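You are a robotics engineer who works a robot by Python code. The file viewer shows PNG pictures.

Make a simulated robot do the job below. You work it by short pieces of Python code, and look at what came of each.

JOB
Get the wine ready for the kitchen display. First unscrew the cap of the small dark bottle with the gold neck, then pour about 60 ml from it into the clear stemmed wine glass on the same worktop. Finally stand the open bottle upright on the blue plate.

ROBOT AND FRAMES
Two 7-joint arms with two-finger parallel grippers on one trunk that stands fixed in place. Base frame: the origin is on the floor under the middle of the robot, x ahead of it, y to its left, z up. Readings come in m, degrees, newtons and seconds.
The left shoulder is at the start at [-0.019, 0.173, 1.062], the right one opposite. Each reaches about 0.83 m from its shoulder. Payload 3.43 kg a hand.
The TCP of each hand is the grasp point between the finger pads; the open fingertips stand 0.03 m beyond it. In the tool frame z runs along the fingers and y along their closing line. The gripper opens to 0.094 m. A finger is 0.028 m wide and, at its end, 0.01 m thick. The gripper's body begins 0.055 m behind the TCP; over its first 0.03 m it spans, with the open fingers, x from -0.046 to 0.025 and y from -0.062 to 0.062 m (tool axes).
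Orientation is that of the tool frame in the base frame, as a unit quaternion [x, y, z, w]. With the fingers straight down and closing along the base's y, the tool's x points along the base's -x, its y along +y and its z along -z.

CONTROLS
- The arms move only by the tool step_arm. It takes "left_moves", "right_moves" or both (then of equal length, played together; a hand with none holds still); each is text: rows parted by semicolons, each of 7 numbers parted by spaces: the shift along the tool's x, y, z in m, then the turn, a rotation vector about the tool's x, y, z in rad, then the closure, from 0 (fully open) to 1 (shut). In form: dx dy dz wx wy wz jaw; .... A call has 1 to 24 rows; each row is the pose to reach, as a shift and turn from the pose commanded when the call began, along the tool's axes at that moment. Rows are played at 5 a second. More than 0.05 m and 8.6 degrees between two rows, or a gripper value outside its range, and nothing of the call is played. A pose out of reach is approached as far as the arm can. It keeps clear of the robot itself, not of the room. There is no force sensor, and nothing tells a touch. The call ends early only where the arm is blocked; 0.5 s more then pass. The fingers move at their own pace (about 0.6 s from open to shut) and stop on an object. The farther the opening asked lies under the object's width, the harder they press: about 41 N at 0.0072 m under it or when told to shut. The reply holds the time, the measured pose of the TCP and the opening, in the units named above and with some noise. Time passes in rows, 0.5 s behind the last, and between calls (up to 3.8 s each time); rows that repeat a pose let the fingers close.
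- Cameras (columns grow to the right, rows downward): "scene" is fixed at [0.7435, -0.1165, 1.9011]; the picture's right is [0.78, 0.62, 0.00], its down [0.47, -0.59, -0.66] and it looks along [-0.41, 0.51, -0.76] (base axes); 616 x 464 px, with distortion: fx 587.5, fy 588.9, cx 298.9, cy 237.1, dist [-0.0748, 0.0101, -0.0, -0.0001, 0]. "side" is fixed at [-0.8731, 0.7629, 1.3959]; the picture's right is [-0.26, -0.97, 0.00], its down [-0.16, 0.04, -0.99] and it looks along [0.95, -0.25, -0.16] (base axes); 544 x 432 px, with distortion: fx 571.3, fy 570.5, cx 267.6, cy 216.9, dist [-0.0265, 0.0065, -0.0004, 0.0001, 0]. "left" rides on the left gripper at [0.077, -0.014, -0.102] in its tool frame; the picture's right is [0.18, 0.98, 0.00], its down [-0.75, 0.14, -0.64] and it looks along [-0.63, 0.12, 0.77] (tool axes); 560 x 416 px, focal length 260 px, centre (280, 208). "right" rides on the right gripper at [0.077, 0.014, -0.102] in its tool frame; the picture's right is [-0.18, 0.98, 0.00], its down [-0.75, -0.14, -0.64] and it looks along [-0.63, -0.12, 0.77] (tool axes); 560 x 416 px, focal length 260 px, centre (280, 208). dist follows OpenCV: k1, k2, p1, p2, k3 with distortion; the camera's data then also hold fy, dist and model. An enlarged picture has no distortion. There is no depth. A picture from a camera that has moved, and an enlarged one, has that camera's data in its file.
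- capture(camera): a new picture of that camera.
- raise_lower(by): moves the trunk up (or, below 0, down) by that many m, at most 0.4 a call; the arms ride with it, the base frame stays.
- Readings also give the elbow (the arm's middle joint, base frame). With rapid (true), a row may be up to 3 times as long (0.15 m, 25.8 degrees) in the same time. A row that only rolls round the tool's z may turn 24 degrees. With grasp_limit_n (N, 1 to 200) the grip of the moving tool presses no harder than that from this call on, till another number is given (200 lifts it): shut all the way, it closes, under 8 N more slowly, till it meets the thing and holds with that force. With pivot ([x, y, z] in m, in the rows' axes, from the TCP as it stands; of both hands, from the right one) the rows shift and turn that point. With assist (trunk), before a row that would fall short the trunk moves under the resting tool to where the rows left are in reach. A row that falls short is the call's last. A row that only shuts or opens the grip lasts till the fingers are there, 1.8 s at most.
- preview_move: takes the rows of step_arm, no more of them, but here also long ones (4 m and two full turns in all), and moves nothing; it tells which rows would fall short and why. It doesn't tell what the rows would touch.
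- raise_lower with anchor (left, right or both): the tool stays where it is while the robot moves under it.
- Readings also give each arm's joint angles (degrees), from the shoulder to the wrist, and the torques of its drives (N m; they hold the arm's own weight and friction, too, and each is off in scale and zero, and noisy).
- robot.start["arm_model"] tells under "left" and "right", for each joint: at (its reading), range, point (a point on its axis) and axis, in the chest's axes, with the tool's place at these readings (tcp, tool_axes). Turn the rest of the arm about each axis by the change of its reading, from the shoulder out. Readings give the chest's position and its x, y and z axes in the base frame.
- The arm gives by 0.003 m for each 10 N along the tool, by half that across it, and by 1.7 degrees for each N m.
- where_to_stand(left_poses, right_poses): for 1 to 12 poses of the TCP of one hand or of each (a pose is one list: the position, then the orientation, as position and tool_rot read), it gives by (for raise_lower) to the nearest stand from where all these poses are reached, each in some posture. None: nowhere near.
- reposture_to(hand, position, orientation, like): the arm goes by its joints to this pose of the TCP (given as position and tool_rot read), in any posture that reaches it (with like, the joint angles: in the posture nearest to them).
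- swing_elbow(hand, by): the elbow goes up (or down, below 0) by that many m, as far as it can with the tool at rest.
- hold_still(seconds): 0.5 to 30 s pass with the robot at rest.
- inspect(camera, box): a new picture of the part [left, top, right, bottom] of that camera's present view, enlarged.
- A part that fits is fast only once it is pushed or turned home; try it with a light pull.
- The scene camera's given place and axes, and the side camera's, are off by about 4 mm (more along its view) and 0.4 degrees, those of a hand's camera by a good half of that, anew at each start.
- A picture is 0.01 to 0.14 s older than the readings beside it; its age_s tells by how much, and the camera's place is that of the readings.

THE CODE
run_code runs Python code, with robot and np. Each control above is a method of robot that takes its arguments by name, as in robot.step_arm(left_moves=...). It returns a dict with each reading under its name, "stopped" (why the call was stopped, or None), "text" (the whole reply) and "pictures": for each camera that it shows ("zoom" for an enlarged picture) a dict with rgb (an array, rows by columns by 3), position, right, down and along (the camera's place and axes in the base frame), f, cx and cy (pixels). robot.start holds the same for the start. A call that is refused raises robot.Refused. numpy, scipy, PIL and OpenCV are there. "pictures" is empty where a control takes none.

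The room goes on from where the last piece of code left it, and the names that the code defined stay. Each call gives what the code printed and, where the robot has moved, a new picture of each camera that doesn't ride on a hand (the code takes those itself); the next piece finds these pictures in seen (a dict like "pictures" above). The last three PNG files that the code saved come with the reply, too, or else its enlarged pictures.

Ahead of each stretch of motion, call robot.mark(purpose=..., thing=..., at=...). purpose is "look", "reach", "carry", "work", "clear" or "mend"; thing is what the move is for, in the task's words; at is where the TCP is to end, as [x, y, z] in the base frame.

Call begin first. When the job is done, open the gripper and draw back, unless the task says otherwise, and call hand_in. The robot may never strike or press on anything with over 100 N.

Request:
begin()

```text
The code runs in /workdir/runs/start0.
clock: 0.0
left_position: [0.2121, 0.2946, 1.2948]
left_tool_rot: [-0.001, 1.0, -0.001, -0.001]
left_opening: 0.0939
left_joint angles: [37.8, -20.1, 28.6, 83.1, -9.9, 106.9, -14.3]
left_joint torques: [-0.81, -5.08, 0.84, -5.65, -0.03, 0.03, -0.04]
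left_elbow: [-0.0527, 0.2209, 1.3796]
right_position: [0.2928, 0.0457, 1.3156]
right_tool_rot: [-0.001, 1.0, 0.001, 0.003]
right_opening: 0.094
right_joint angles: [-69.2, 30.7, -34.2, 47.7, -1.7, 115.2, 36.3]
right_joint torques: [-2.83, -7.9, -0.65, -4.41, -0.05, 0.02, -0.23]
right_elbow: [0.0891, -0.1028, 1.3615]
trunk travel left (down, up): [-0.335, 0.0]
chest position: [-0.049, 0.0001, 1.0633]
chest axes: [[0.9978, -0.0002, -0.0669], [0.0002, 1.0, 0.0], [0.0669, 0.0, 0.9978]]
at 0 s; pictures: scene, side
```

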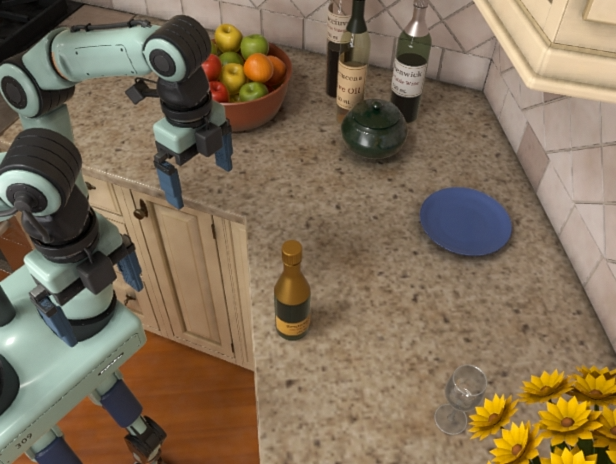

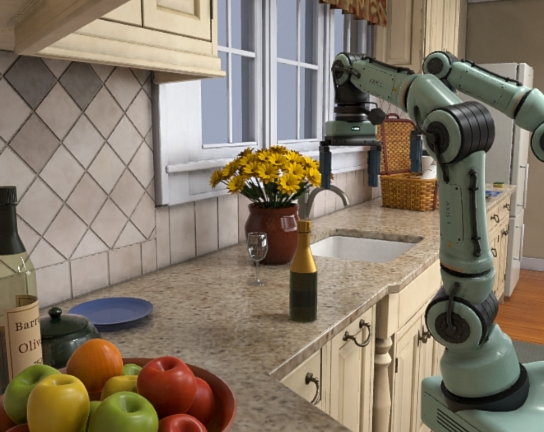

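```python
import json
print(robot.start.keys())
for k,v in robot.start.items():
    if k not in('pictures',): print(k, v)
for k,p in robot.start['pictures'].items():
    print(k,{a:(b if a!='rgb' else b.shape) for a,b in p.items()})
from PIL import Image
def save(p,n): Image.fromarray(p['rgb']).save(n)
z1=robot.inspect(camera='scene',box=[240,230,350,350])
z2=robot.inspect(camera='side',box=[230,200,340,335])
z3=robot.inspect(camera='scene',box=[410,350,520,450])
for z in (z1,z2,z3):
    print({a:(b if a!='rgb' else b.shape) for a,b in z['pictures']['zoom'].items()})
```

```text
dict_keys(['stopped', 'text', 'clock', 'left_position', 'left_tool_rot', 'left_opening', 'left_joint angles', 'left_joint torques', 'left_elbow', 'right_position', 'right_tool_rot', 'right_opening', 'right_joint angles', 'right_joint torques', 'right_elbow', 'trunk travel left (down, up)', 'chest position', 'chest axes', 'pictures', 'arm_model'])
stopped None
text clock: 0.0
left_position: [0.2121, 0.2946, 1.2948]
left_tool_rot: [-0.001, 1.0, -0.001, -0.001]
left_opening: 0.0939
left_joint angles: [37.8, -20.1, 28.6, 83.1, -9.9, 106.9, -14.3]
left_joint torques: [-0.81, -5.08, 0.84, -5.65, -0.03, 0.03, -0.04]
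left_elbow: [-0.0527, 0.2209, 1.3796]
right_position: [0.2928, 0.0457, 1.3156]
right_tool_rot: [-0.001, 1.0, 0.001, 0.003]
right_opening: 0.094
right_joint angles: [-69.2, 30.7, -34.2, 47.7, -1.7, 115.2, 36.3]
right_joint torques: [-2.83, -7.9, -0.65, -4.41, -0.05, 0.02, -0.23]
right_elbow: [0.0891, -0.1028, 1.3615]
trunk travel left (down, up): [-0.335, 0.0]
chest position: [-0.049, 0.0001, 1.0633]
chest axes: [[0.9978, -0.0002, -0.0669], [0.0002, 1.0, 0.0], [0.0669, 0.0, 0.9978]]
clock 0.0
left_position [0.2121, 0.2946, 1.2948]
left_tool_rot [-0.001, 1.0, -0.001, -0.001]
left_opening 0.0939
left_joint angles [37.8, -20.1, 28.6, 83.1, -9.9, 106.9, -14.3]
left_joint torques [-0.81, -5.08, 0.84, -5.65, -0.03, 0.03, -0.04]
left_elbow [-0.0527, 0.2209, 1.3796]
right_position [0.2928, 0.0457, 1.3156]
right_tool_rot [-0.001, 1.0, 0.001, 0.003]
right_opening 0.094
right_joint angles [-69.2, 30.7, -34.2, 47.7, -1.7, 115.2, 36.3]
right_joint torques [-2.83, -7.9, -0.65, -4.41, -0.05, 0.02, -0.23]
right_elbow [0.0891, -0.1028, 1.3615]
trunk travel left (down, up) [-0.335, 0.0]
chest position [-0.049, 0.0001, 1.0633]
chest axes [[0.9978, -0.0002, -0.0669], [0.0002, 1.0, 0.0], [0.0669, 0.0, 0.9978]]
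arm_model {'left': {'at': [37.79, -20.13, 28.59, 83.13, -9.91, 106.94, -14.3], 'range': [[-129.0, 129.0], [-84.0, 118.0], [-147.0, 147.0], [2.0, 147.0], [-164.0, 164.0], [-115.0, 115.0], [-172.0, 172.0]], 'point': [[0.03, 0.1192, -0.1485], [0.03, 0.1734, 0.0], [0.0037, 0.1854, 0.0923], [-0.0242, 0.2213, 0.3162], [0.0484, 0.2472, 0.3824], [0.2317, 0.295, 0.4538], [0.2364, 0.2949, 0.384]], 'axis': [[0.0, 0.3429, 0.9394], [-0.6127, 0.7424, -0.271], [0.272, -0.1238, -0.9543], [-0.1829, 0.9669, -0.1776], [-0.9054, -0.2361, -0.3528], [-0.2461, 0.9691, -0.0169], [-0.067, 0.0004, 0.9978]], 'slides': [False, False, False, False, False, False, False], 'tcp': [0.2454, 0.2949, 0.2493], 'tool_axes': [[-0.9978, 0.0003, -0.067], [0.0003, 1.0, -0.0004], [0.067, -0.0004, -0.9978]]}, 'right': {'at': [-69.24, 30.67, -34.22, 47.71, -1.71, 115.16, 36.27], 'range': [[-129.0, 129.0], [-84.0, 118.0], [-147.0, 147.0], [2.0, 147.0], [-164.0, 164.0], [-115.0, 115.0], [-172.0, 172.0]], 'point': [[0.03, -0.1192, -0.1485], [0.03, -0.1734, 0.0], [0.0475, -0.1586, 0.094], [0.1159, -0.1034, 0.3048], [0.1685, -0.0625, 0.3816], [0.3095, 0.0455, 0.4785], [0.3146, 0.0458, 0.4087]], 'axis': [[0.0, 0.3429, -0.9394], [-0.9351, 0.333, 0.1215], [0.1808, 0.1532, 0.9715], [-0.6018, 0.7985, -0.0139], [0.6971, 0.5337, 0.4788], [-0.5899, 0.8065, -0.0401], [0.0725, 0.0034, -0.9974]], 'slides': [False, False, False, False, False, False, False], 'tcp': [0.3244, 0.0462, 0.274], 'tool_axes': [[-0.9974, 0.0004, -0.0725], [0.0001, 1.0, 0.0034], [0.0725, 0.0034, -0.9974]]}}
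scene {'position': array([ 0.7435, -0.1165,  1.9011]), 'right': array([0.7821, 0.6231, 0.    ]), 'down': array([ 0.4706, -0.5907, -0.6555]), 'along': array([-0.4085,  0.5126, -0.7552]), 'f': 587.5, 'cx': 298.9, 'cy': 237.1, 'fy': 588.9, 'dist': array([-0.0748,  0.0101, -0.    , -0.0001,  0.    ]), 'model': 'radial', 'age_s': 0.072, 'rgb': (464, 616, 3)}
right {'position': array([0.2164, 0.0602, 1.4176]), 'right': array([0.1848, 0.9828, 0.0038]), 'down': array([ 0.7501, -0.1435,  0.6455]), 'along': array([ 0.635 , -0.1165, -0.7637]), 'f': 259.7, 'cx': 280.0, 'cy': 208.0, 'age_s': 0.023, 'rgb': (416, 560, 3)}
left {'position': array([0.1343, 0.2805, 1.3991]), 'right': array([-0.1827,  0.9832, -0.0019]), 'down': array([0.7535, 0.1413, 0.642 ]), 'along': array([ 0.6316,  0.1159, -0.7667]), 'f': 259.7, 'cx': 280.0, 'cy': 208.0, 'age_s': 0.028, 'rgb': (416, 560, 3)}
side {'position': array([-0.8731,  0.7629,  1.3959]), 'right': array([-0.2562, -0.9666,  0.    ]), 'down': array([-0.1563,  0.0414, -0.9868]), 'along': array([ 0.9539, -0.2528, -0.1617]), 'f': 571.3, 'cx': 267.6, 'cy': 216.9, 'fy': 570.5, 'dist': array([-0.0265,  0.0065, -0.0004,  0.0001,  0.    ]), 'model': 'radial', 'age_s': 0.099, 'rgb': (432, 544, 3)}
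{'position': array([ 0.7435, -0.1165,  1.9011]), 'right': array([0.7821, 0.6231, 0.    ]), 'down': array([ 0.4706, -0.5907, -0.6555]), 'along': array([-0.4085,  0.5126, -0.7552]), 'f': 2260.8, 'cx': 323.0, 'cy': 27.1, 'age_s': 0.072, 'rgb': (462, 616, 3)}
{'position': array([-0.8731,  0.7629,  1.3959]), 'right': array([-0.2562, -0.9666,  0.    ]), 'down': array([-0.1563,  0.0414, -0.9868]), 'along': array([ 0.9539, -0.2528, -0.1617]), 'f': 1836.2, 'cx': 215.9, 'cy': 54.3, 'age_s': 0.099, 'rgb': (435, 544, 3)}
{'position': array([ 0.7435, -0.1165,  1.9011]), 'right': array([0.7821, 0.6231, 0.    ]), 'down': array([ 0.4706, -0.5907, -0.6555]), 'along': array([-0.4085,  0.5126, -0.7552]), 'f': 2619.7, 'cx': -444.5, 'cy': -505.1, 'age_s': 0.072, 'rgb': (462, 616, 3)}
at 0 s; pictures: 002_zoom.png, 003_zoom.png, 004_zoom.png
```

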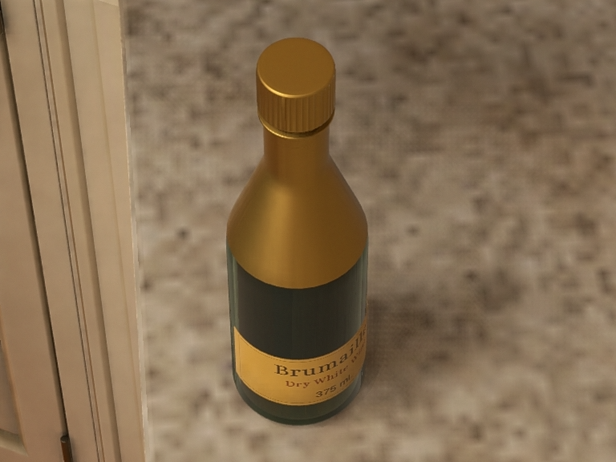

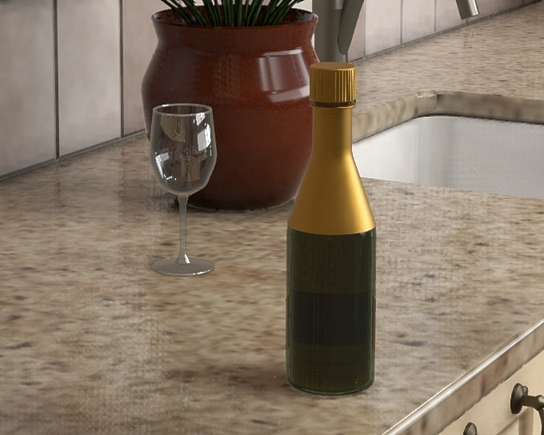

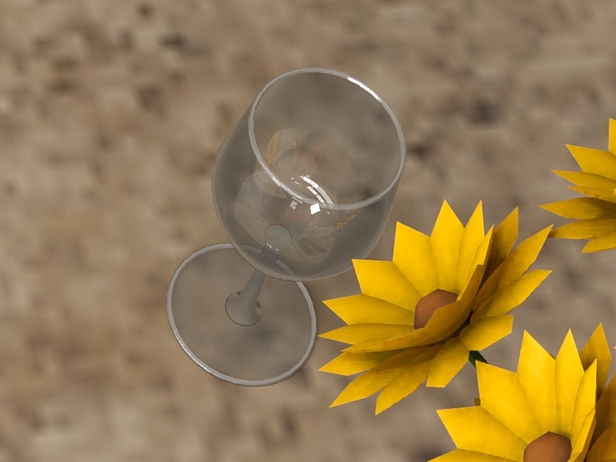

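```python
P=robot.start['pictures']
save(P['left'],'l.png'); save(P['right'],'r.png')
z4=robot.inspect(camera='scene',box=[400,170,530,270])
save(z4['pictures']['zoom'],'z4.png')
```

```text
at 0 s; pictures: l.png, r.png, z4.png
```

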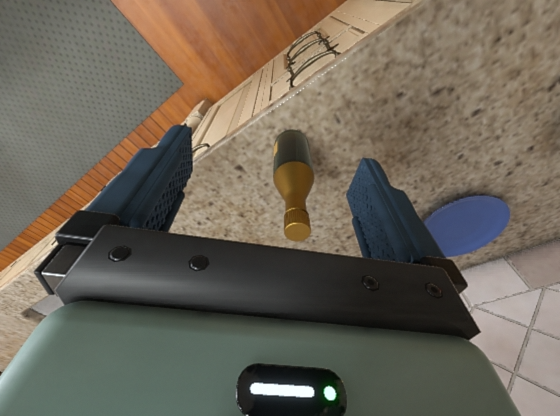

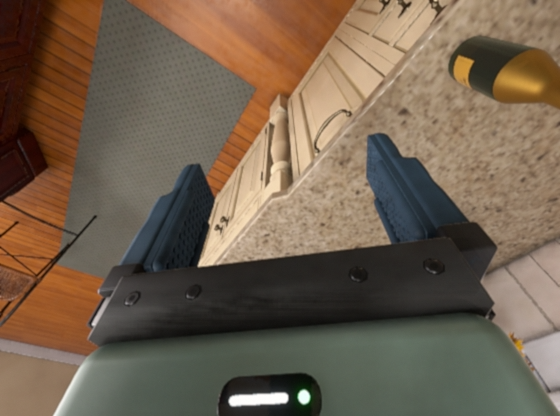

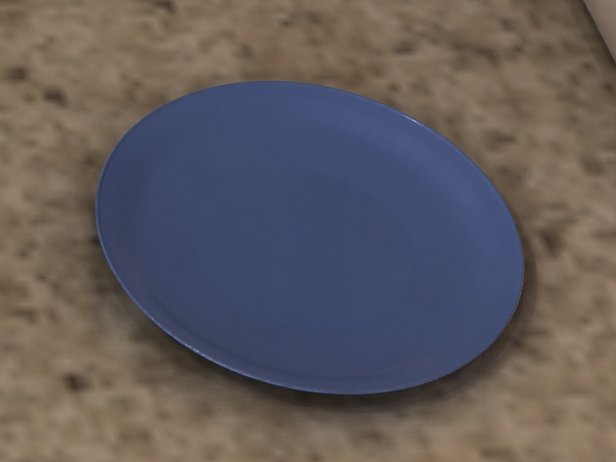

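```python
import cv2
from scipy.spatial.transform import Rotation as R
from scipy.optimize import least_squares
np.set_printoptions(precision=4,suppress=True,linewidth=160)
def ray(p,u,v):
    if 'dist' in p and p.get('dist') is not None and np.any(p['dist']):
        K=np.array([[p['f'],0,p['cx']],[0,p.get('fy',p['f']),p['cy']],[0,0,1]])
        x,y=cv2.undistortPoints(np.array([[[u,v]]],float),K,np.array(p['dist'],float))[0,0]
    else:
        x=(u-p['cx'])/p['f']; y=(v-p['cy'])/p.get('fy',p['f'])
    d=p['along']+x*p['right']+y*p['down']
    return np.array(p['position']),d/np.linalg.norm(d)
def proj(p,X):
    X=np.atleast_2d(X)-p['position']
    z=X@p['along']; x=X@p['right']/z; y=X@p['down']/z
    if 'dist' in p and p.get('dist') is not None:
        k1,k2,p1,p2,k3=p['dist']; r2=x*x+y*y; s=1+k1*r2+k2*r2*r2+k3*r2**3
        x,y=x*s+2*p1*x*y+p2*(r2+2*x*x), y*s+p1*(r2+2*y*y)+2*p2*x*y
    return np.c_[p['cx']+p['f']*x,p['cy']+p.get('fy',p['f'])*y]
def tri(*rays):
    A=np.zeros((3,3));b=np.zeros(3)
    for o,d in rays:
        M=np.eye(3)-np.outer(d,d);A+=M;b+=M@o
    X=np.linalg.solve(A,b)
    return X,[float(np.linalg.norm(np.cross(X-o,d))) for o,d in rays]
def onz(p,u,v,z):
    o,d=ray(p,u,v);return o+d*(z-o[2])/d[2]
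Z1,Z2,Z3,Z4=[z['pictures']['zoom'] for z in (z1,z2,z3,z4)]
print('captop',tri(ray(Z1,296,67),ray(Z2,332.5,66)))
print('glass rim',tri(ray(Z3,327,138),ray(Z2,182.5,108)))
print('glass foot',tri(ray(Z3,241,314),ray(Z2,183,266)))
ZL=robot.inspect(camera='left',box=[230,120,360,250])['pictures']['zoom']
ZR=robot.inspect(camera='right',box=[430,20,560,130])['pictures']['zoom']
ZS=robot.inspect(camera='side',box=[55,275,165,350])['pictures']['zoom']
```

```text
captop (array([0.356 , 0.3513, 1.1756]), [0.00030370084051197123, 0.00030370084051198527])
glass rim (array([0.6881, 0.378 , 1.0829]), [0.002116052343643394, 0.0021160523436432065])
glass foot (array([0.6872, 0.3782, 0.9378]), [0.002050709252450424, 0.0020507092524506476])
at 0 s; pictures: 006_zoom.png, 007_zoom.png, 008_zoom.png
```

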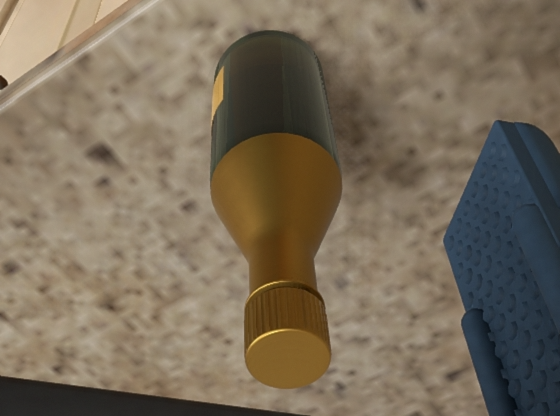

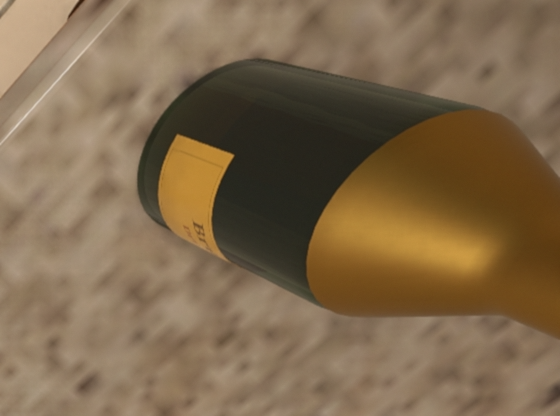

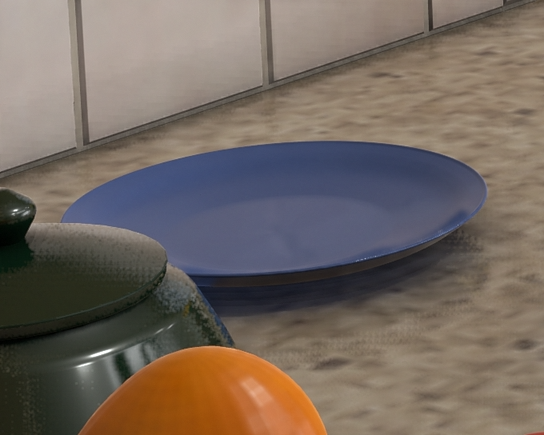

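```python
print('captop',tri(ray(Z1,296,67),ray(Z2,332.5,66),ray(ZL,288,358.5)))
print(tri(ray(Z1,296,67),ray(ZL,288,358.5)),tri(ray(Z2,332.5,66),ray(ZL,288,358.5)))
ZA=robot.inspect(camera='side',box=[260,210,350,282])['pictures']['zoom']
ZB=robot.inspect(camera='side',box=[260,260,350,332])['pictures']['zoom']
ZG=robot.inspect(camera='side',box=[212,222,302,294])['pictures']['zoom']
for n,z in (('za',ZA),('zb',ZB),('zg',ZG)):
    Image.fromarray(z['rgb']).resize((z['rgb'].shape[1]*2,z['rgb'].shape[0]*2),Image.LANCZOS).save(n+'.png')
    print(z['f'],z['cx'],z['cy'],z['rgb'].shape)
```

```text
captop (array([0.3563, 0.3483, 1.1746]), [0.0033487329009935706, 0.0025485466704433706, 0.005767495179481796])
(array([0.3557, 0.3469, 1.1748]), [0.004522193646006289, 0.004522193646005992]) (array([0.3585, 0.3466, 1.1726]), [0.003987280619615695, 0.003987280619615721])
3445.5 46.1 41.7 (435, 544, 3)
3437.7 46.4 -259.9 (435, 544, 3)
3445.5 335.9 -31.0 (435, 544, 3)
at 0 s; pictures: za.png, zb.png, zg.png
```

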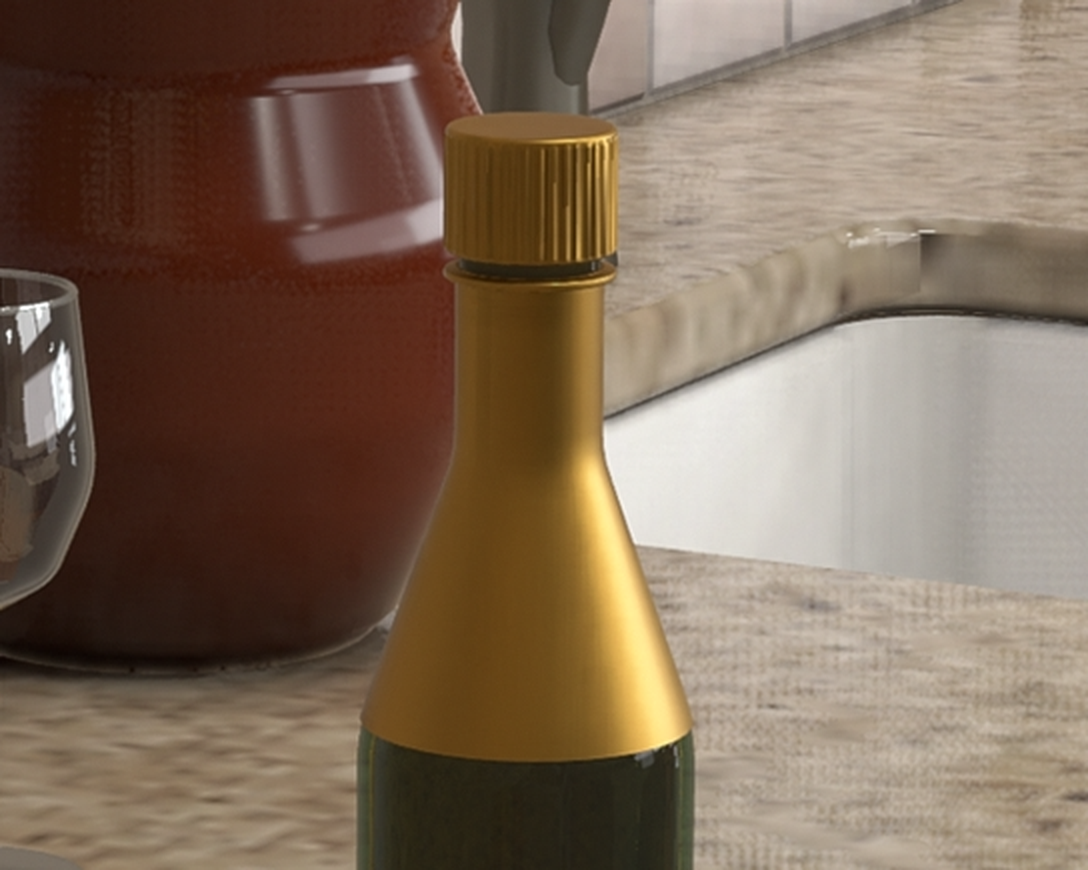

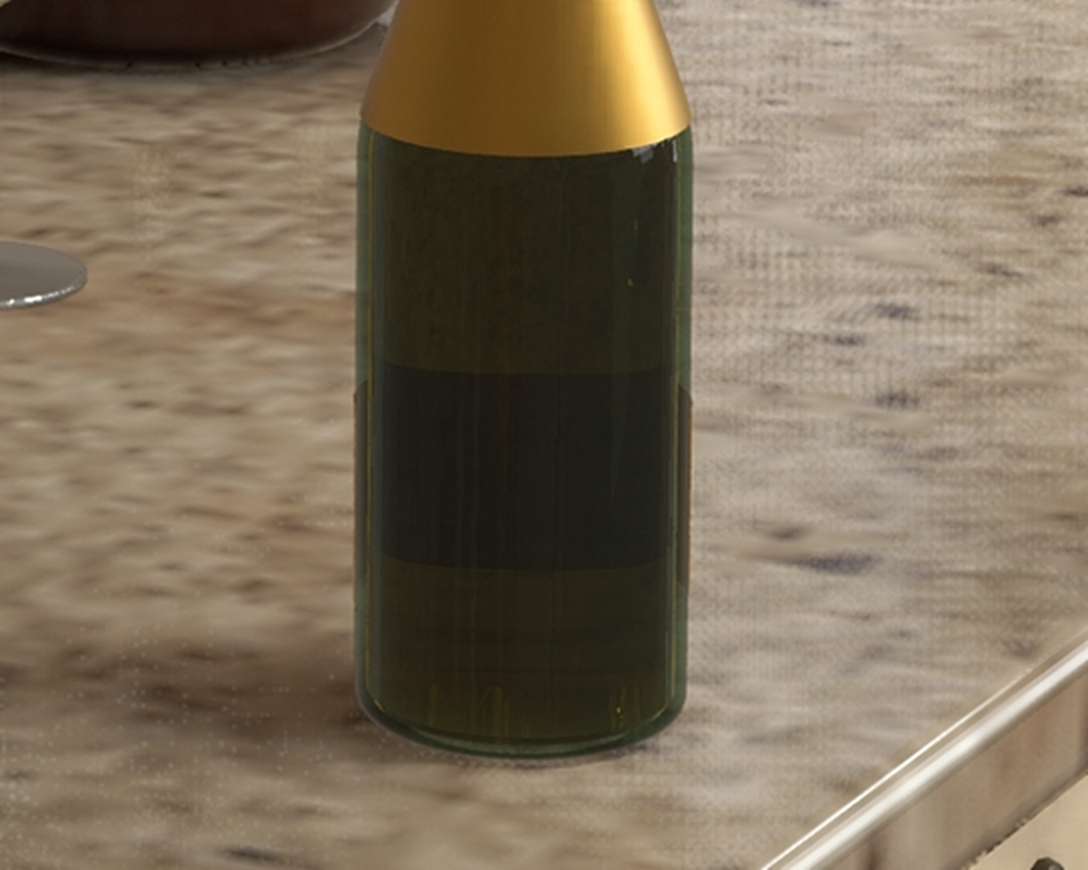

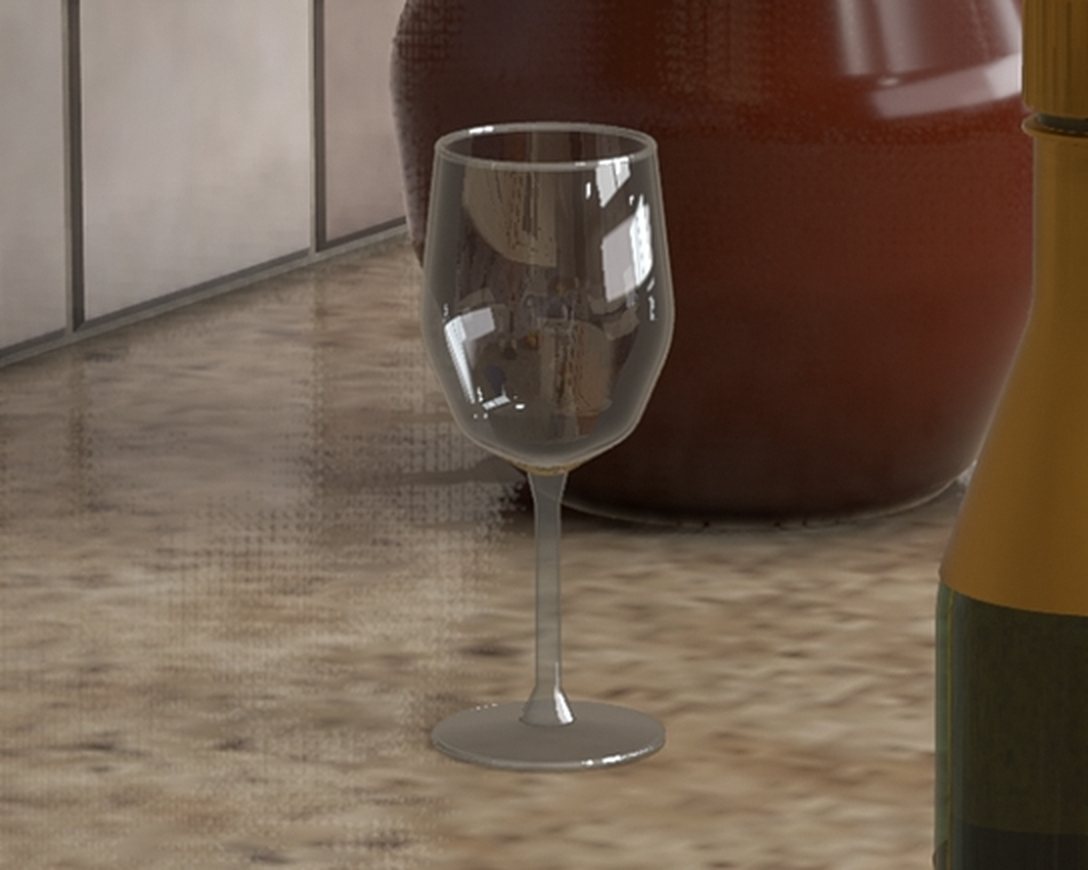

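```python
def prof(p,uL,uR,v,xy,s=2):
    # pixel coords in image scaled by s -> (radius, z)
    out=[]
    for u in (uL,uR):
        o,d=ray(p,(u+.5)/s-.5,(v+.5)/s-.5)
        t=((np.array(xy)-o[:2])@d[:2])/(d[:2]@d[:2]); out.append(o+t*d)
    return round(np.linalg.norm(out[0]-out[1])/2,4), ((out[0]+out[1])/2).round(4)
B=[0.356,0.350]
for n,p,a,b,v in [('captop',ZA,446,620,128),('capbot',ZA,445,618,247),('ring',ZA,444,616,270),('neck',ZA,455,605,300),('neckb',ZA,454,604,450),('shoulder',ZA,360,694,722),('sh2',ZB,359,692,115),('base',ZB,357,686,705),('inner',ZB,371,677,300)]:
    print(n,prof(p,a,b,v,B))
G=[0.688,0.378]
for n,a,b,v in [('rim',435,657,146),('wide',422,675,305),('low',460,638,425),('bot',528,568,473),('foot',431,666,735)]:
    print(n,prof(ZG,a,b,v,G))
# plate
pts=[(96,205),(120,140),(190,93),(270,80),(350,92),(420,122),(490,182),(524,265),(500,335),(440,377),(350,394),(270,383),(200,353),(130,292)]
def fitc(p,pts,z):
    Q=np.array([onz(p,u,v,z)[:2] for u,v in pts])
    r=least_squares(lambda a:np.linalg.norm(Q-a[:2],axis=1)-a[2],[*Q.mean(0),.05]);return r.x,np.abs(r.fun).max()
pts2=[(62,220),(100,187),(200,153),(320,141),(420,150),(487,192),(440,237),(340,266),(220,277)]
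for z in (0.94,0.95,0.955,0.96,0.97): print(z,fitc(Z4,pts,z),fitc(ZS,pts2,z))
S=P['scene']
for n,u,v in [('corner',247,222),('edge',258,460),('edge2',100,172),('wall',484,93),('wall2',612,345),('pot',375,140)]:
    print(n,onz(S,u,v,0.936))
```

```text
captop (np.float64(0.0165), array([0.3559, 0.3505, 1.1754]))
capbot (np.float64(0.0165), array([0.3559, 0.3505, 1.1524]))
ring (np.float64(0.0164), array([0.356 , 0.3507, 1.1479]))
neck (np.float64(0.0143), array([0.3561, 0.3507, 1.142 ]))
neckb (np.float64(0.0144), array([0.356 , 0.3505, 1.1127]))
shoulder (np.float64(0.0322), array([0.3554, 0.3506, 1.0592]))
sh2 (np.float64(0.0322), array([0.3554, 0.3508, 1.0596]))
base (np.float64(0.0322), array([0.3553, 0.3504, 0.9405]))
inner (np.float64(0.0297), array([0.3555, 0.3507, 1.0226]))
rim (np.float64(0.0264), array([0.6881, 0.3802, 1.0826]))
wide (np.float64(0.0302), array([0.6878, 0.3797, 1.044 ]))
low (np.float64(0.0213), array([0.6881, 0.3796, 1.0147]))
bot (np.float64(0.0048), array([0.6884, 0.3799, 1.0028]))
foot (np.float64(0.0283), array([0.688 , 0.38  , 0.9382]))
0.94 (array([0.4829, 0.809 , 0.1025]), np.float64(0.0016178674260707848)) (array([0.5363, 0.7903, 0.1045]), np.float64(0.0019299546235162918))
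0.95 (array([0.4856, 0.7993, 0.1014]), np.float64(0.0016010339292792108)) (array([0.5054, 0.7897, 0.1022]), np.float64(0.001887621773207837))
0.955 (array([0.487 , 0.7945, 0.1009]), np.float64(0.001592617180633929)) (array([0.49  , 0.7894, 0.1011]), np.float64(0.0018664553475207096))
0.96 (array([0.4883, 0.7897, 0.1004]), np.float64(0.0015842004319423786)) (array([0.4745, 0.7891, 0.0999]), np.float64(0.0018452889224913754))
0.97 (array([0.491 , 0.7801, 0.0993]), np.float64(0.0015673669342311652)) (array([0.4436, 0.7885, 0.0976]), np.float64(0.0018029560725786598))
corner [0.1034 0.5013 0.936 ]
edge [0.4716 0.1163 0.936 ]
edge2 [-0.2871  0.4008  0.936 ]
wall [0.2948 1.2796 0.936 ]
wall2 [0.861  0.6988 0.936 ]
pot [0.1694 0.9151 0.936 ]
at 0 s; pictures: none, as the robot has not moved
```

```python
ZF1=robot.inspect(camera='scene',box=[420,330,616,464])['pictures']['zoom']
ZF2=robot.inspect(camera='side',box=[190,130,350,290])['pictures']['zoom']
ZF3=robot.inspect(camera='side',box=[0,0,300,240])['pictures']['zoom']
```

```text
at 0 s; pictures: 012_zoom.png, 013_zoom.png, 014_zoom.png
```

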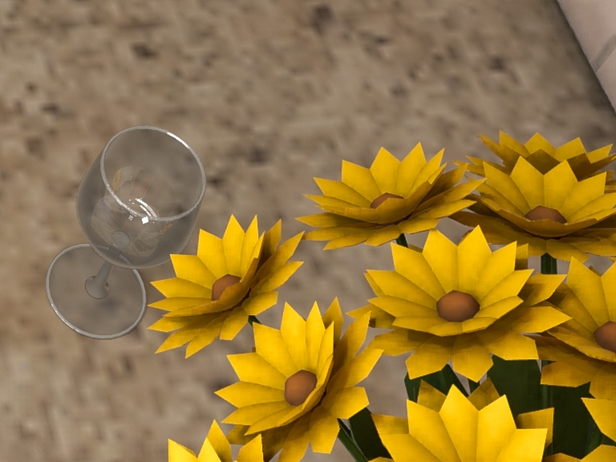

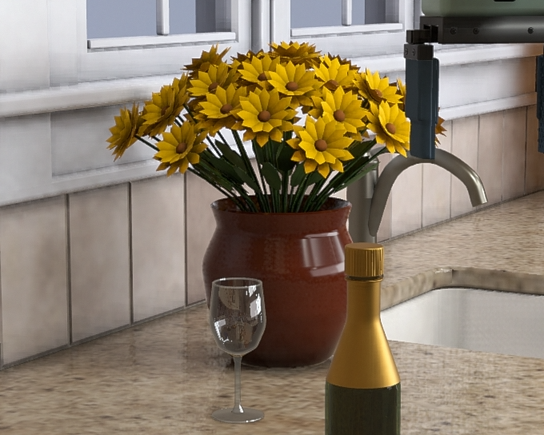

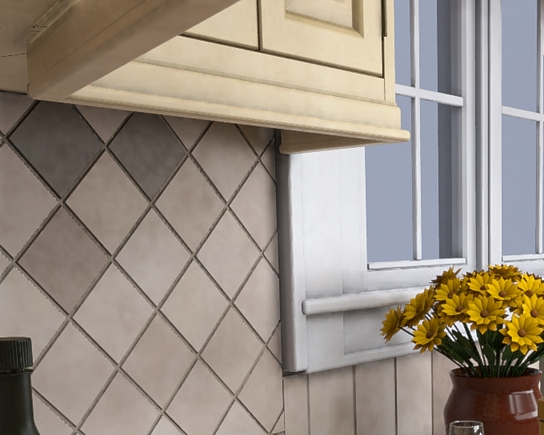

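```python
for a,b in [((228,289),(321,145)),((385,203),(181,147)),((457,306),(264,116)),((301,387),(339,116)),((301,387),(392,128))]:
    print(a,b,tri(ray(ZF1,*a),ray(ZF2,*b)))
print('cab',tri(ray(S,535,88),ray(ZF3,409,138)))
AM=robot.start['arm_model']
state=dict(robot.start)
def chest(st=None):
    st=st or state
    return np.array(st['chest position']),np.array(st['chest axes']).T
def fk(h,q,st=None,pts=False):
    m=AM[h]; Rm=np.eye(3); t=np.zeros(3); ps=[];ax=[]
    for i in range(7):
        a=np.array(m['axis'][i]);a=a/np.linalg.norm(a);p=np.array(m['point'][i])
        ps.append(Rm@p+t); ax.append(Rm@a)
        Ri=R.from_rotvec(a*np.radians(q[i]-m['at'][i])).as_matrix()
        t=t+Rm@(p-Ri@p); Rm=Rm@Ri
    c,C=chest(st)
    pos=C@(Rm@np.array(m['tcp'])+t)+c; rot=C@Rm@np.array(m['tool_axes']).T
    if pts: return pos,rot,np.array([C@p+c for p in ps]),np.array([C@a for a in ax])
    return pos,rot
print(fk('left',state['left_joint angles'],pts=True)); print(R.from_quat(state['left_tool_rot']).as_matrix())
print(fk('right',state['right_joint angles']))
def ik(h,pos,rot,q0,w=1e-4):
    rg=np.array(AM[h]['range'])
    def f(q):
        p,r=fk(h,q)
        return np.r_[(p-pos)*10,R.from_matrix(rot.T@r).as_rotvec()*2,w*(q-q0)]
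    s=least_squares(f,np.clip(q0,rg[:,0]+1.1,rg[:,1]-1.1),bounds=(rg[:,0]+1,rg[:,1]-1),x_scale=50)
    return s.x,np.linalg.norm(s.fun[:6])
def side(az,pitch,up=True):
    a,p=np.radians([az,pitch]); z=np.array([np.cos(a)*np.cos(p),np.sin(a)*np.cos(p),-np.sin(p)])
    x=np.array([0,0,1.])-z*z[2]; x/=np.linalg.norm(x)
    if not up: x=-x
    return np.c_[x,np.cross(z,x),z]
```

```text
(228, 289) (321, 145) (array([0.7455, 0.2689, 1.2189]), [0.0022633074473667426, 0.002263307447366863])
(385, 203) (181, 147) (array([0.7884, 0.3918, 1.1995]), [0.03129544990149353, 0.031295449901493716])
(457, 306) (264, 116) (array([0.8196, 0.31  , 1.2428]), [0.006876888203374555, 0.006876888203374547])
(301, 387) (339, 116) (array([0.7843, 0.2357, 1.2466]), [0.0027663655595205595, 0.002766365559520448])
(301, 387) (392, 128) (array([0.7736, 0.2041, 1.2471]), [0.02659477402978257, 0.02659477402978248])
cab (array([0.6066, 0.483 , 1.5186]), [0.00012134375760795317, 0.0001213437576079925])
(array([0.2129, 0.295 , 1.2956]), array([[-1.0001,  0.0006,  0.0009],
       [ 0.0006,  1.    , -0.0006],
       [-0.0009, -0.0006, -1.0001]]), array([[-0.029 ,  0.1193,  0.9131],
       [-0.019 ,  0.1735,  1.0613],
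       [-0.0391,  0.1855,  1.1552],
       [-0.0518,  0.2215,  1.3804],
       [ 0.0251,  0.2474,  1.4416],
       [ 0.2127,  0.2952,  1.5006],
       [ 0.2128,  0.295 ,  1.4306]]), array([[ 0.0629,  0.3429,  0.9373],
       [-0.6295,  0.7424, -0.2294],
       [ 0.2071, -0.1242, -0.9705],
       [-0.1941,  0.967 , -0.1652],
       [-0.9271, -0.2359, -0.2915],
       [-0.2464,  0.9692, -0.0008],
       [-0.0009,  0.0006,  1.    ]]))
[[-1.    -0.002 -0.002]
 [-0.002  1.    -0.002]
 [ 0.002 -0.002 -1.   ]]
(array([0.2931, 0.0462, 1.3148]), array([[-1.0001,  0.0012,  0.0046],
       [ 0.0013,  1.    ,  0.0028],
       [-0.0046,  0.0028, -1.0001]]))
at 0 s; pictures: none, as the robot has not moved
```

```python
rng=np.random.default_rng(0)
B=np.array([0.356,0.349]); G=np.array([0.688,0.378]); PL=np.array([0.488,0.792]); ZT=0.935
def sols(h,pos,rot,n=25):
    rg=np.array(AM[h]['range']); out=[]
    for i in range(n):
        q0=rng.uniform(rg[:,0],rg[:,1])
        q,e=ik(h,pos,rot,q0)
        if e<0.01:
            mar=np.min(np.minimum(q-rg[:,0],rg[:,1]-q)); out.append((mar,q,fk(h,q,pts=True)[2][3]))
    out.sort(key=lambda a:-a[0]); return out
for up in (True,False):
  for az in (-20,0,30,60):
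    rot=side(az,10,up)
    o=sols('left',np.r_[B,1.02],rot,14)
    print('up',up,'az',az,len(o))
    for m,q,e in o[:4]: print('   ',round(m),q.round(),e.round(2))
```

```text
up True az -20 13
    13 [-62. -67. -82. 134. -58.   3. 149.] [-0.12  0.48  1.09]
    13 [-11.  25. -71. 134. 108.  89.  21.] [0.15 0.28 1.32]
    11 [118.  65.  97. 134.  -3.   1.  95.] [-0.12  0.48  1.11]
    11 [118.  65.  97. 134.  25.   2.  67.] [-0.12  0.48  1.11]
up True az 0 0
up True az 30 0
up True az 60 11
    6 [ 117.  -58.  103.  141. -118.   43.    6.] [0.15 0.01 1.29]
    6 [ -22.   23.  -23.  141. -119.   83.  -17.] [0.15 0.23 1.33]
    6 [-18.  23. -19. 141.  61. -85. 162.] [0.15 0.24 1.33]
    1 [-48.  34. -54. 141.  63. -68. 171.] [0.15 0.14 1.34]
up False az -20 13
    13 [-62. -68. -82. 134. -62.   3. -27.] [-0.12  0.48  1.09]
    13 [  2.  16. -54. 134. -75. -79.  18.] [0.11 0.31 1.33]
    13 [ 42.  10.  -9. 134. -79. -68.  16.] [0.06 0.34 1.33]
    13 [ 13.  13. -41. 134. -77. -75.  17.] [0.09 0.32 1.33]
up False az 0 0
up False az 30 0
up False az 60 7
    6 [ -13.   22.  -14.  141. -120.   86.  161.] [0.15 0.25 1.33]
    6 [115. -66.  98. 141.  58. -35.  14.] [ 0.15 -0.02  1.26]
    6 [118. -54. 106. 141.  62. -47.   4.] [0.15 0.03 1.3 ]
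    6 [-64.  62. -79. 141.  60. -39.  10.] [ 0.15 -0.    1.27]
at 0 s; pictures: none, as the robot has not moved
```

```python
c=robot.capture(camera='left'); print(c['text'])
def meas(h,st): return np.array(st[h+'_position']),R.from_quat(st[h+'_tool_rot']).as_matrix()
def rows_txt(p0,r0,poses):
    out=[]
    for p,r,j in poses:
        d=r0.T@(p-p0); w=R.from_matrix(r0.T@r).as_rotvec()
        out.append(' '.join('%.5f'%x for x in (*d,*w))+' %.4f'%j)
    return '; '.join(out)
def rz(a): return R.from_euler('z',a,degrees=True).as_matrix()
def slerp(r0,r1,t): return r0@R.from_rotvec(t*R.from_matrix(r0.T@r1).as_rotvec()).as_matrix()
pL,rL=meas('left',state)
def bottle_frame(az,tilt,azt):
    # rotation that tilts the upright by tilt toward azimuth azt
    a=np.radians(azt); k=np.array([-np.sin(a),np.cos(a),0]); return R.from_rotvec(k*np.radians(tilt)).as_matrix()
for up,pit in ((True,12),(False,25)):
    rg_=side(-20,pit,up); g=np.r_[B,1.02]
    pre=g-0.08*rg_[:,2]+[0,0,0.02]
    seq=[((pL+pre)/2+[-0.02,0.02,0.03],slerp(rL,rg_,.5),0),(pre,rg_,0),(g,rg_,0),
         (np.array([0.39,0.29,1.05]),bottle_frame(0,25,-128)@rg_,0),
         (np.array([0.5,0.42,1.06]),side(20,pit,up),0),
         (np.array([0.585,0.482,1.06]),bottle_frame(0,40,-45)@side(45,pit,up),0),
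         (np.array([0.585,0.482,1.08]),bottle_frame(0,82,-45)@side(45,pit,up),0),
         (np.array([0.55,0.55,1.07]),side(45,pit,up),0),
         (np.r_[PL,1.07],side(51,pit,up),0),(np.r_[PL,1.025],side(51,pit,up),0)]
    print(up,np.degrees(np.linalg.norm(R.from_matrix(rL.T@rg_).as_rotvec())))
    try:
        r=robot.preview_move(left_moves=rows_txt(pL,rL,seq)); print(r['text']); print([k for k in r])
    except robot.Refused as e: print('ref',e)
```

```text
taken
True 164.31572670730782
left hand would fall short: row 7, 8 (row 7: the arm is stretched; short by 0.016 m and 251.0 degrees; another posture of the arm reaches the last pose; with assist the robot looks for a place from which the rows are in reach)
['stopped', 'text', 'left hand would fall short', 'pictures']
False 67.80357165815285
every row is in reach
['stopped', 'text', 'every row is in reach', 'pictures']
at 0 s; pictures: scene, side
```

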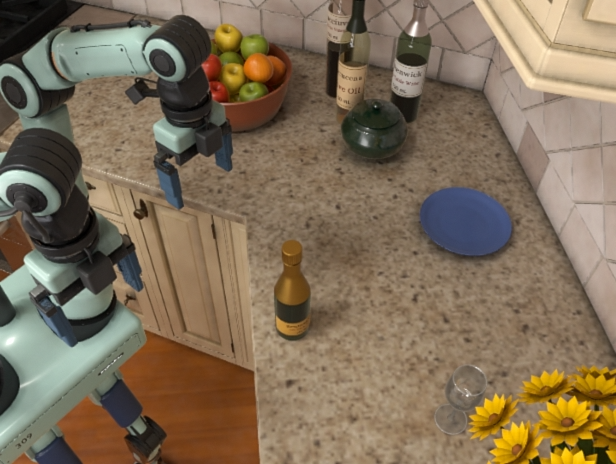

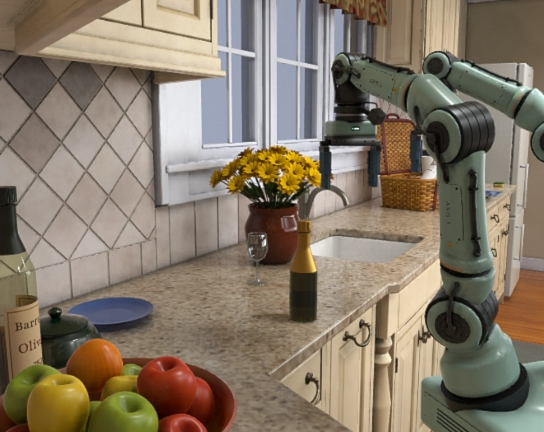

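```python
print(c.keys())
ZH1=robot.inspect(camera='side',box=[290,40,440,200])['pictures']['zoom']
ZH2=robot.inspect(camera='scene',box=[100,40,280,220])['pictures']['zoom']
def draw(p,pts,name,s=2,lines=()):
    im=cv2.resize(p['rgb'],None,fx=s,fy=s,interpolation=cv2.INTER_CUBIC).copy()
    for X in pts:
        u,v=(proj(p,X)[0]+.5)*s-.5; cv2.drawMarker(im,(int(round(u)),int(round(v))),(255,0,0),cv2.MARKER_CROSS,14,1)
    for L in lines:
        q=((proj(p,L)+.5)*s-.5); cv2.polylines(im,[np.round(q*16).astype(np.int32)],False,(0,255,255),1,cv2.LINE_AA,4)
    Image.fromarray(im).save(name)
tp=[[0,0,0],[0,.047,.03],[0,-.047,.03],[.077,-.014,-.102],[0,0,-.205],[0,0,-.055]]
tp=[pL+rL@np.array(t) for t in tp]
draw(ZH1,tp,'h1.png');draw(ZH2,tp,'h2.png')
```

```text
dict_keys(['stopped', 'text', 'taken', 'pictures'])
at 0 s; pictures: h1.png, h2.png
```

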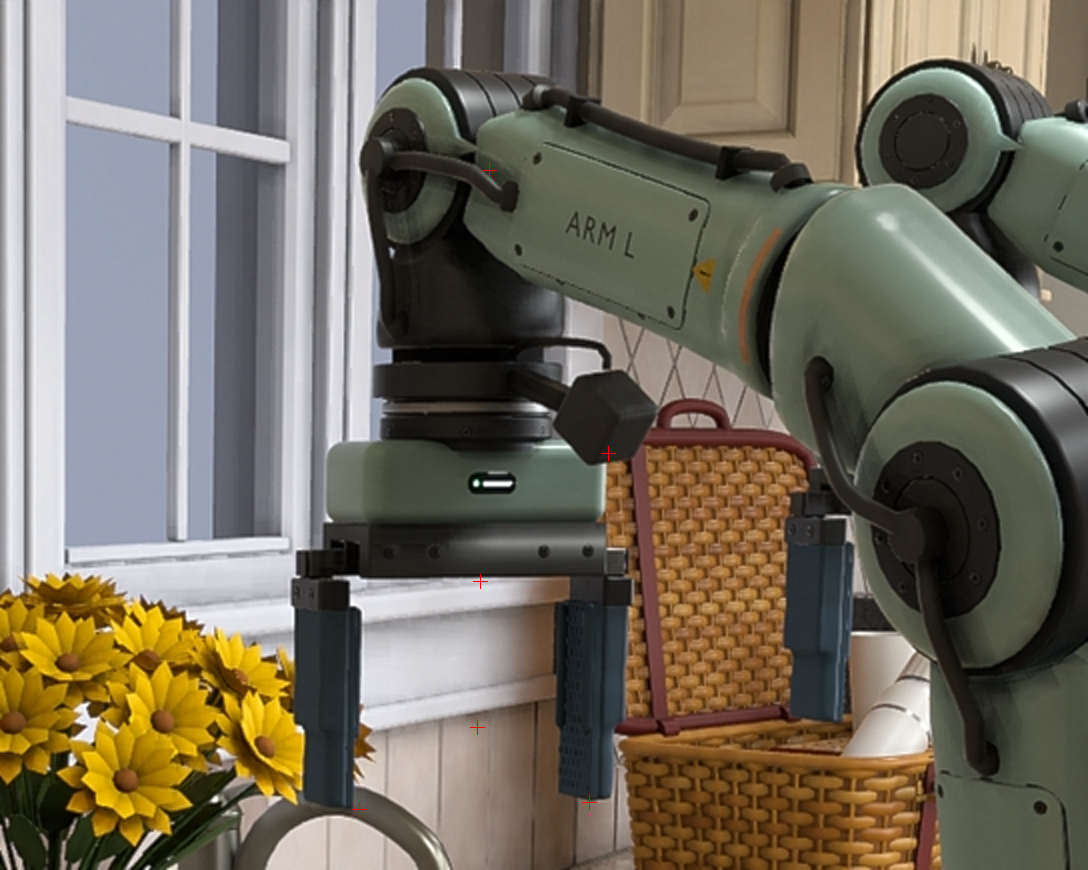

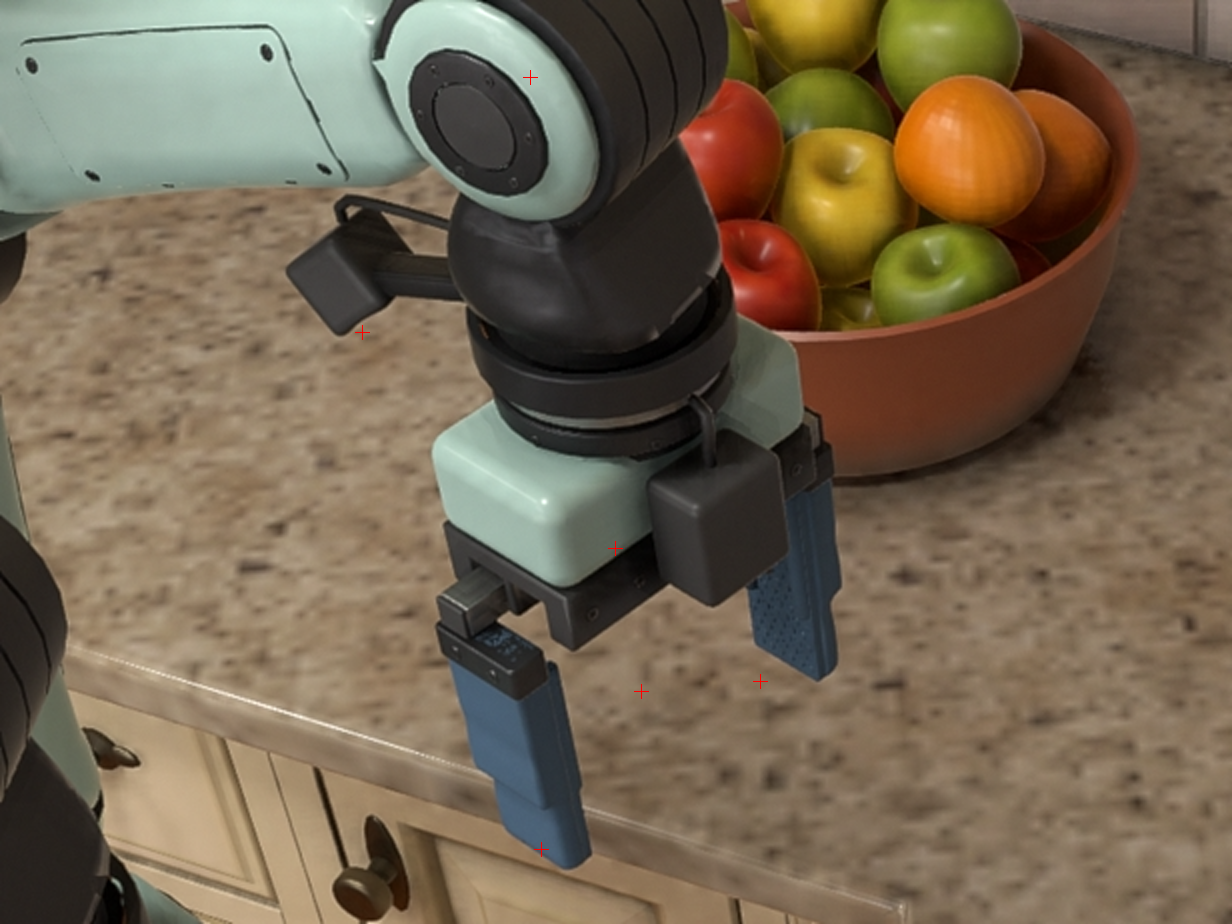

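```python
down=np.diag([-1.,1,-1])
for xy in [(0.41,0.24),(0.42,0.25),(0.43,0.26),(0.45,0.28),(0.48,0.30),(0.52,0.34)]:
    r=robot.where_to_stand(right_poses=[[*xy,0.97,*R.from_matrix(rz(45)@down).as_quat()]])
    print(xy,r['text'])
# counter edge
ZE=robot.inspect(camera='scene',box=[200,280,440,460])['pictures']['zoom']
q0=np.array(state['left_joint angles'])
for az in (-20,-10):
    rg_=side(az,25,False); g=np.r_[B,1.021]
    pre=g-0.085*rg_[:,2]+[0,0,0.01]
    q,e=ik('left',pre,rg_,np.array([30,-10,0,135,-40,-50,0.]),w=1e-3)
    print(az,q.round(),e,fk('left',q,pts=True)[2][3])
    for t in np.linspace(0,1,7):
        p,r,ps,_=fk('left',q0+(q-q0)*t,pts=True); print('   ',p.round(3),r[:,2].round(2),ps[3].round(2))
```

```text
(0.41, 0.24) by: None
(0.42, 0.25) by: None
(0.43, 0.26) by: None
(0.45, 0.28) by: None
(0.48, 0.3) by: None
(0.52, 0.34) by: None
-20 [  47.  -10.  -12.  134. -105.  -58.   42.] 0.004935413842823018 [-0.0181  0.2745  1.3696]
    [0.213 0.295 1.296] [ 0. -0. -1.] [-0.05  0.22  1.38]
    [0.262 0.407 1.252] [ 0.17  0.33 -0.93] [-0.04  0.23  1.38]
    [0.291 0.501 1.227] [ 0.31  0.59 -0.75] [-0.04  0.24  1.38]
    [0.315 0.548 1.202] [ 0.5   0.66 -0.56] [-0.03  0.25  1.38]
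    [0.334 0.538 1.16 ] [ 0.72  0.51 -0.47] [-0.03  0.26  1.37]
    [0.328 0.474 1.105] [ 0.87  0.15 -0.47] [-0.02  0.27  1.37]
    [0.284 0.375 1.067] [ 0.85 -0.31 -0.42] [-0.02  0.27  1.37]
-10 [ 45. -16. -11. 143. -93. -48.  38.] 0.005403468881661006 [-0.0425  0.2499  1.3757]
    [0.213 0.295 1.296] [ 0. -0. -1.] [-0.05  0.22  1.38]
    [0.255 0.393 1.247] [ 0.15  0.29 -0.94] [-0.05  0.23  1.38]
    [0.278 0.476 1.214] [ 0.28  0.53 -0.8 ] [-0.05  0.23  1.38]
    [0.296 0.52  1.183] [ 0.45  0.62 -0.64] [-0.04  0.24  1.38]
    [0.31  0.513 1.143] [ 0.66  0.52 -0.54] [-0.04  0.24  1.38]
    [0.308 0.457 1.097] [ 0.83  0.24 -0.5 ] [-0.04  0.25  1.38]
    [0.28  0.362 1.067] [ 0.89 -0.16 -0.42] [-0.04  0.25  1.38]
at 0 s; pictures: scene, side, 027_zoom.png
```

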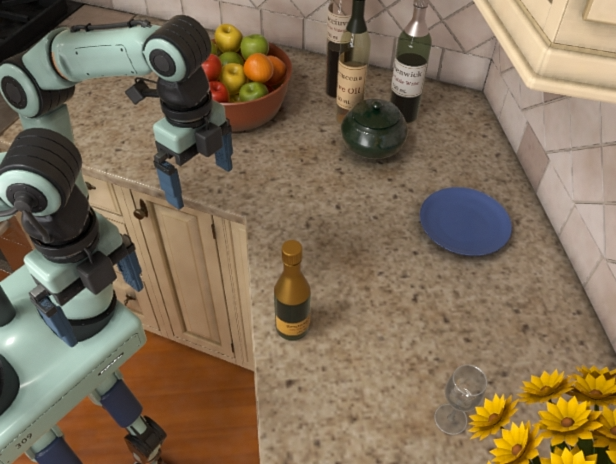

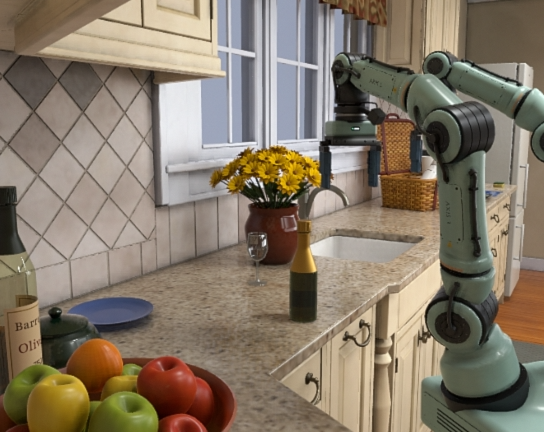

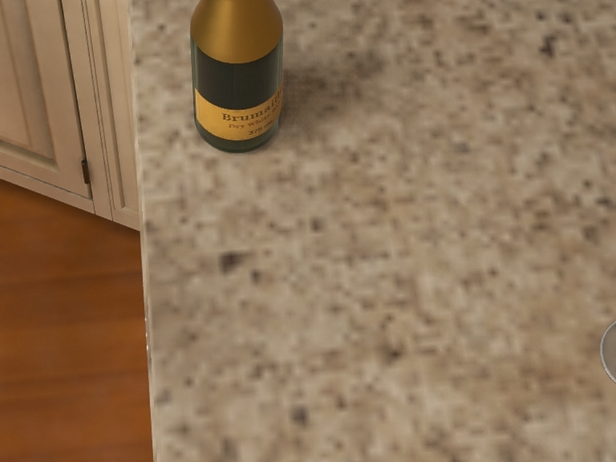

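```python
e1=onz(ZE,134,20,ZT);e2=onz(ZE,156,455,ZT);print(e1,e2)
t_=(e2-e1)[:2];t_/=np.linalg.norm(t_);n_=np.array([-t_[1],t_[0]]);dE=n_@e1[:2];print(n_,dE,'bottle from edge',n_@B-dE)
pR,rR=meas('right',state)
for xy in [(0.38,0.21),(0.40,0.23),(0.41,0.24),(0.43,0.26),(0.47,0.19)]:
  for lean in (0,8,15):
    rot=bottle_frame(0,lean,225)@rz(45)@down
    q,e=ik('right',np.r_[xy,0.97],rot,np.array(state['right_joint angles']))
    r=robot.preview_move(right_moves=rows_txt(pR,rR,[(np.r_[xy,0.97],rot,0)]))
    print(xy,lean,round(n_@xy-dE,3),q.round(),round(e,3),r['text'][:230])
```

```text
[0.2308 0.3731 0.935 ] [0.4729 0.1216 0.935 ]
[0.7204 0.6935] 0.42499877727953256 bottle from edge 0.07351533447091574
(0.38, 0.21) 0 -0.006 [-55.  61. -18.  63.  -2.  69.  -0.] 0.0 every row is in reach
(0.38, 0.21) 8 -0.006 [-56.  55. -16.  75.  -4.  55.   1.] 0.0 every row is in reach
(0.38, 0.21) 15 -0.006 [-56.  51. -15.  83.  -7.  44.   3.] 0.0 every row is in reach
(0.4, 0.23) 0 0.023 [-53.  68. -18.  50.   0.  75.  -1.] 0.0 every row is in reach
(0.4, 0.23) 8 0.023 [-55.  61. -17.  64.  -2.  60.   0.] 0.0 every row is in reach
(0.4, 0.23) 15 0.023 [-55.  56. -16.  74.  -5.  48.   2.] 0.0 every row is in reach
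(0.41, 0.24) 0 0.037 [-52.  72. -19.  40.   1.  80.  -2.] 0.0 every row is in reach
(0.41, 0.24) 8 0.037 [-54.  64. -17.  57.  -1.  63.  -0.] 0.0 every row is in reach
(0.41, 0.24) 15 0.037 [-55.  59. -16.  68.  -4.  51.   1.] 0.0 every row is in reach
(0.43, 0.26) 0 0.065 [-49.  86. -26.  13.   9.  92.  -2.] 0.072 right hand would fall short: row 1 (row 1: the arm is stretched; short by 0.027 m and 3.0 degrees; no clear posture reaches the last pose from here; it does with the tool turned by [30.0, 0.0, 0.0] degrees about the base axes; wit
(0.43, 0.26) 8 0.065 [-52.  72. -19.  41.   1.  71.  -1.] 0.0 every row is in reach
(0.43, 0.26) 15 0.065 [-53.  65. -17.  56.  -2.  56.  -0.] 0.0 every row is in reach
(0.47, 0.19) 0 0.045 [-44.  77. -21.  27.   3.  87.  -9.] 0.0 every row is in reach
(0.47, 0.19) 8 0.045 [-46.  65. -18.  50.  -1.  67.  -8.] 0.0 every row is in reach
(0.47, 0.19) 15 0.045 [-46.  59. -16.  63.  -3.  53.  -8.] 0.0 every row is in reach
at 0 s; pictures: scene, side
```

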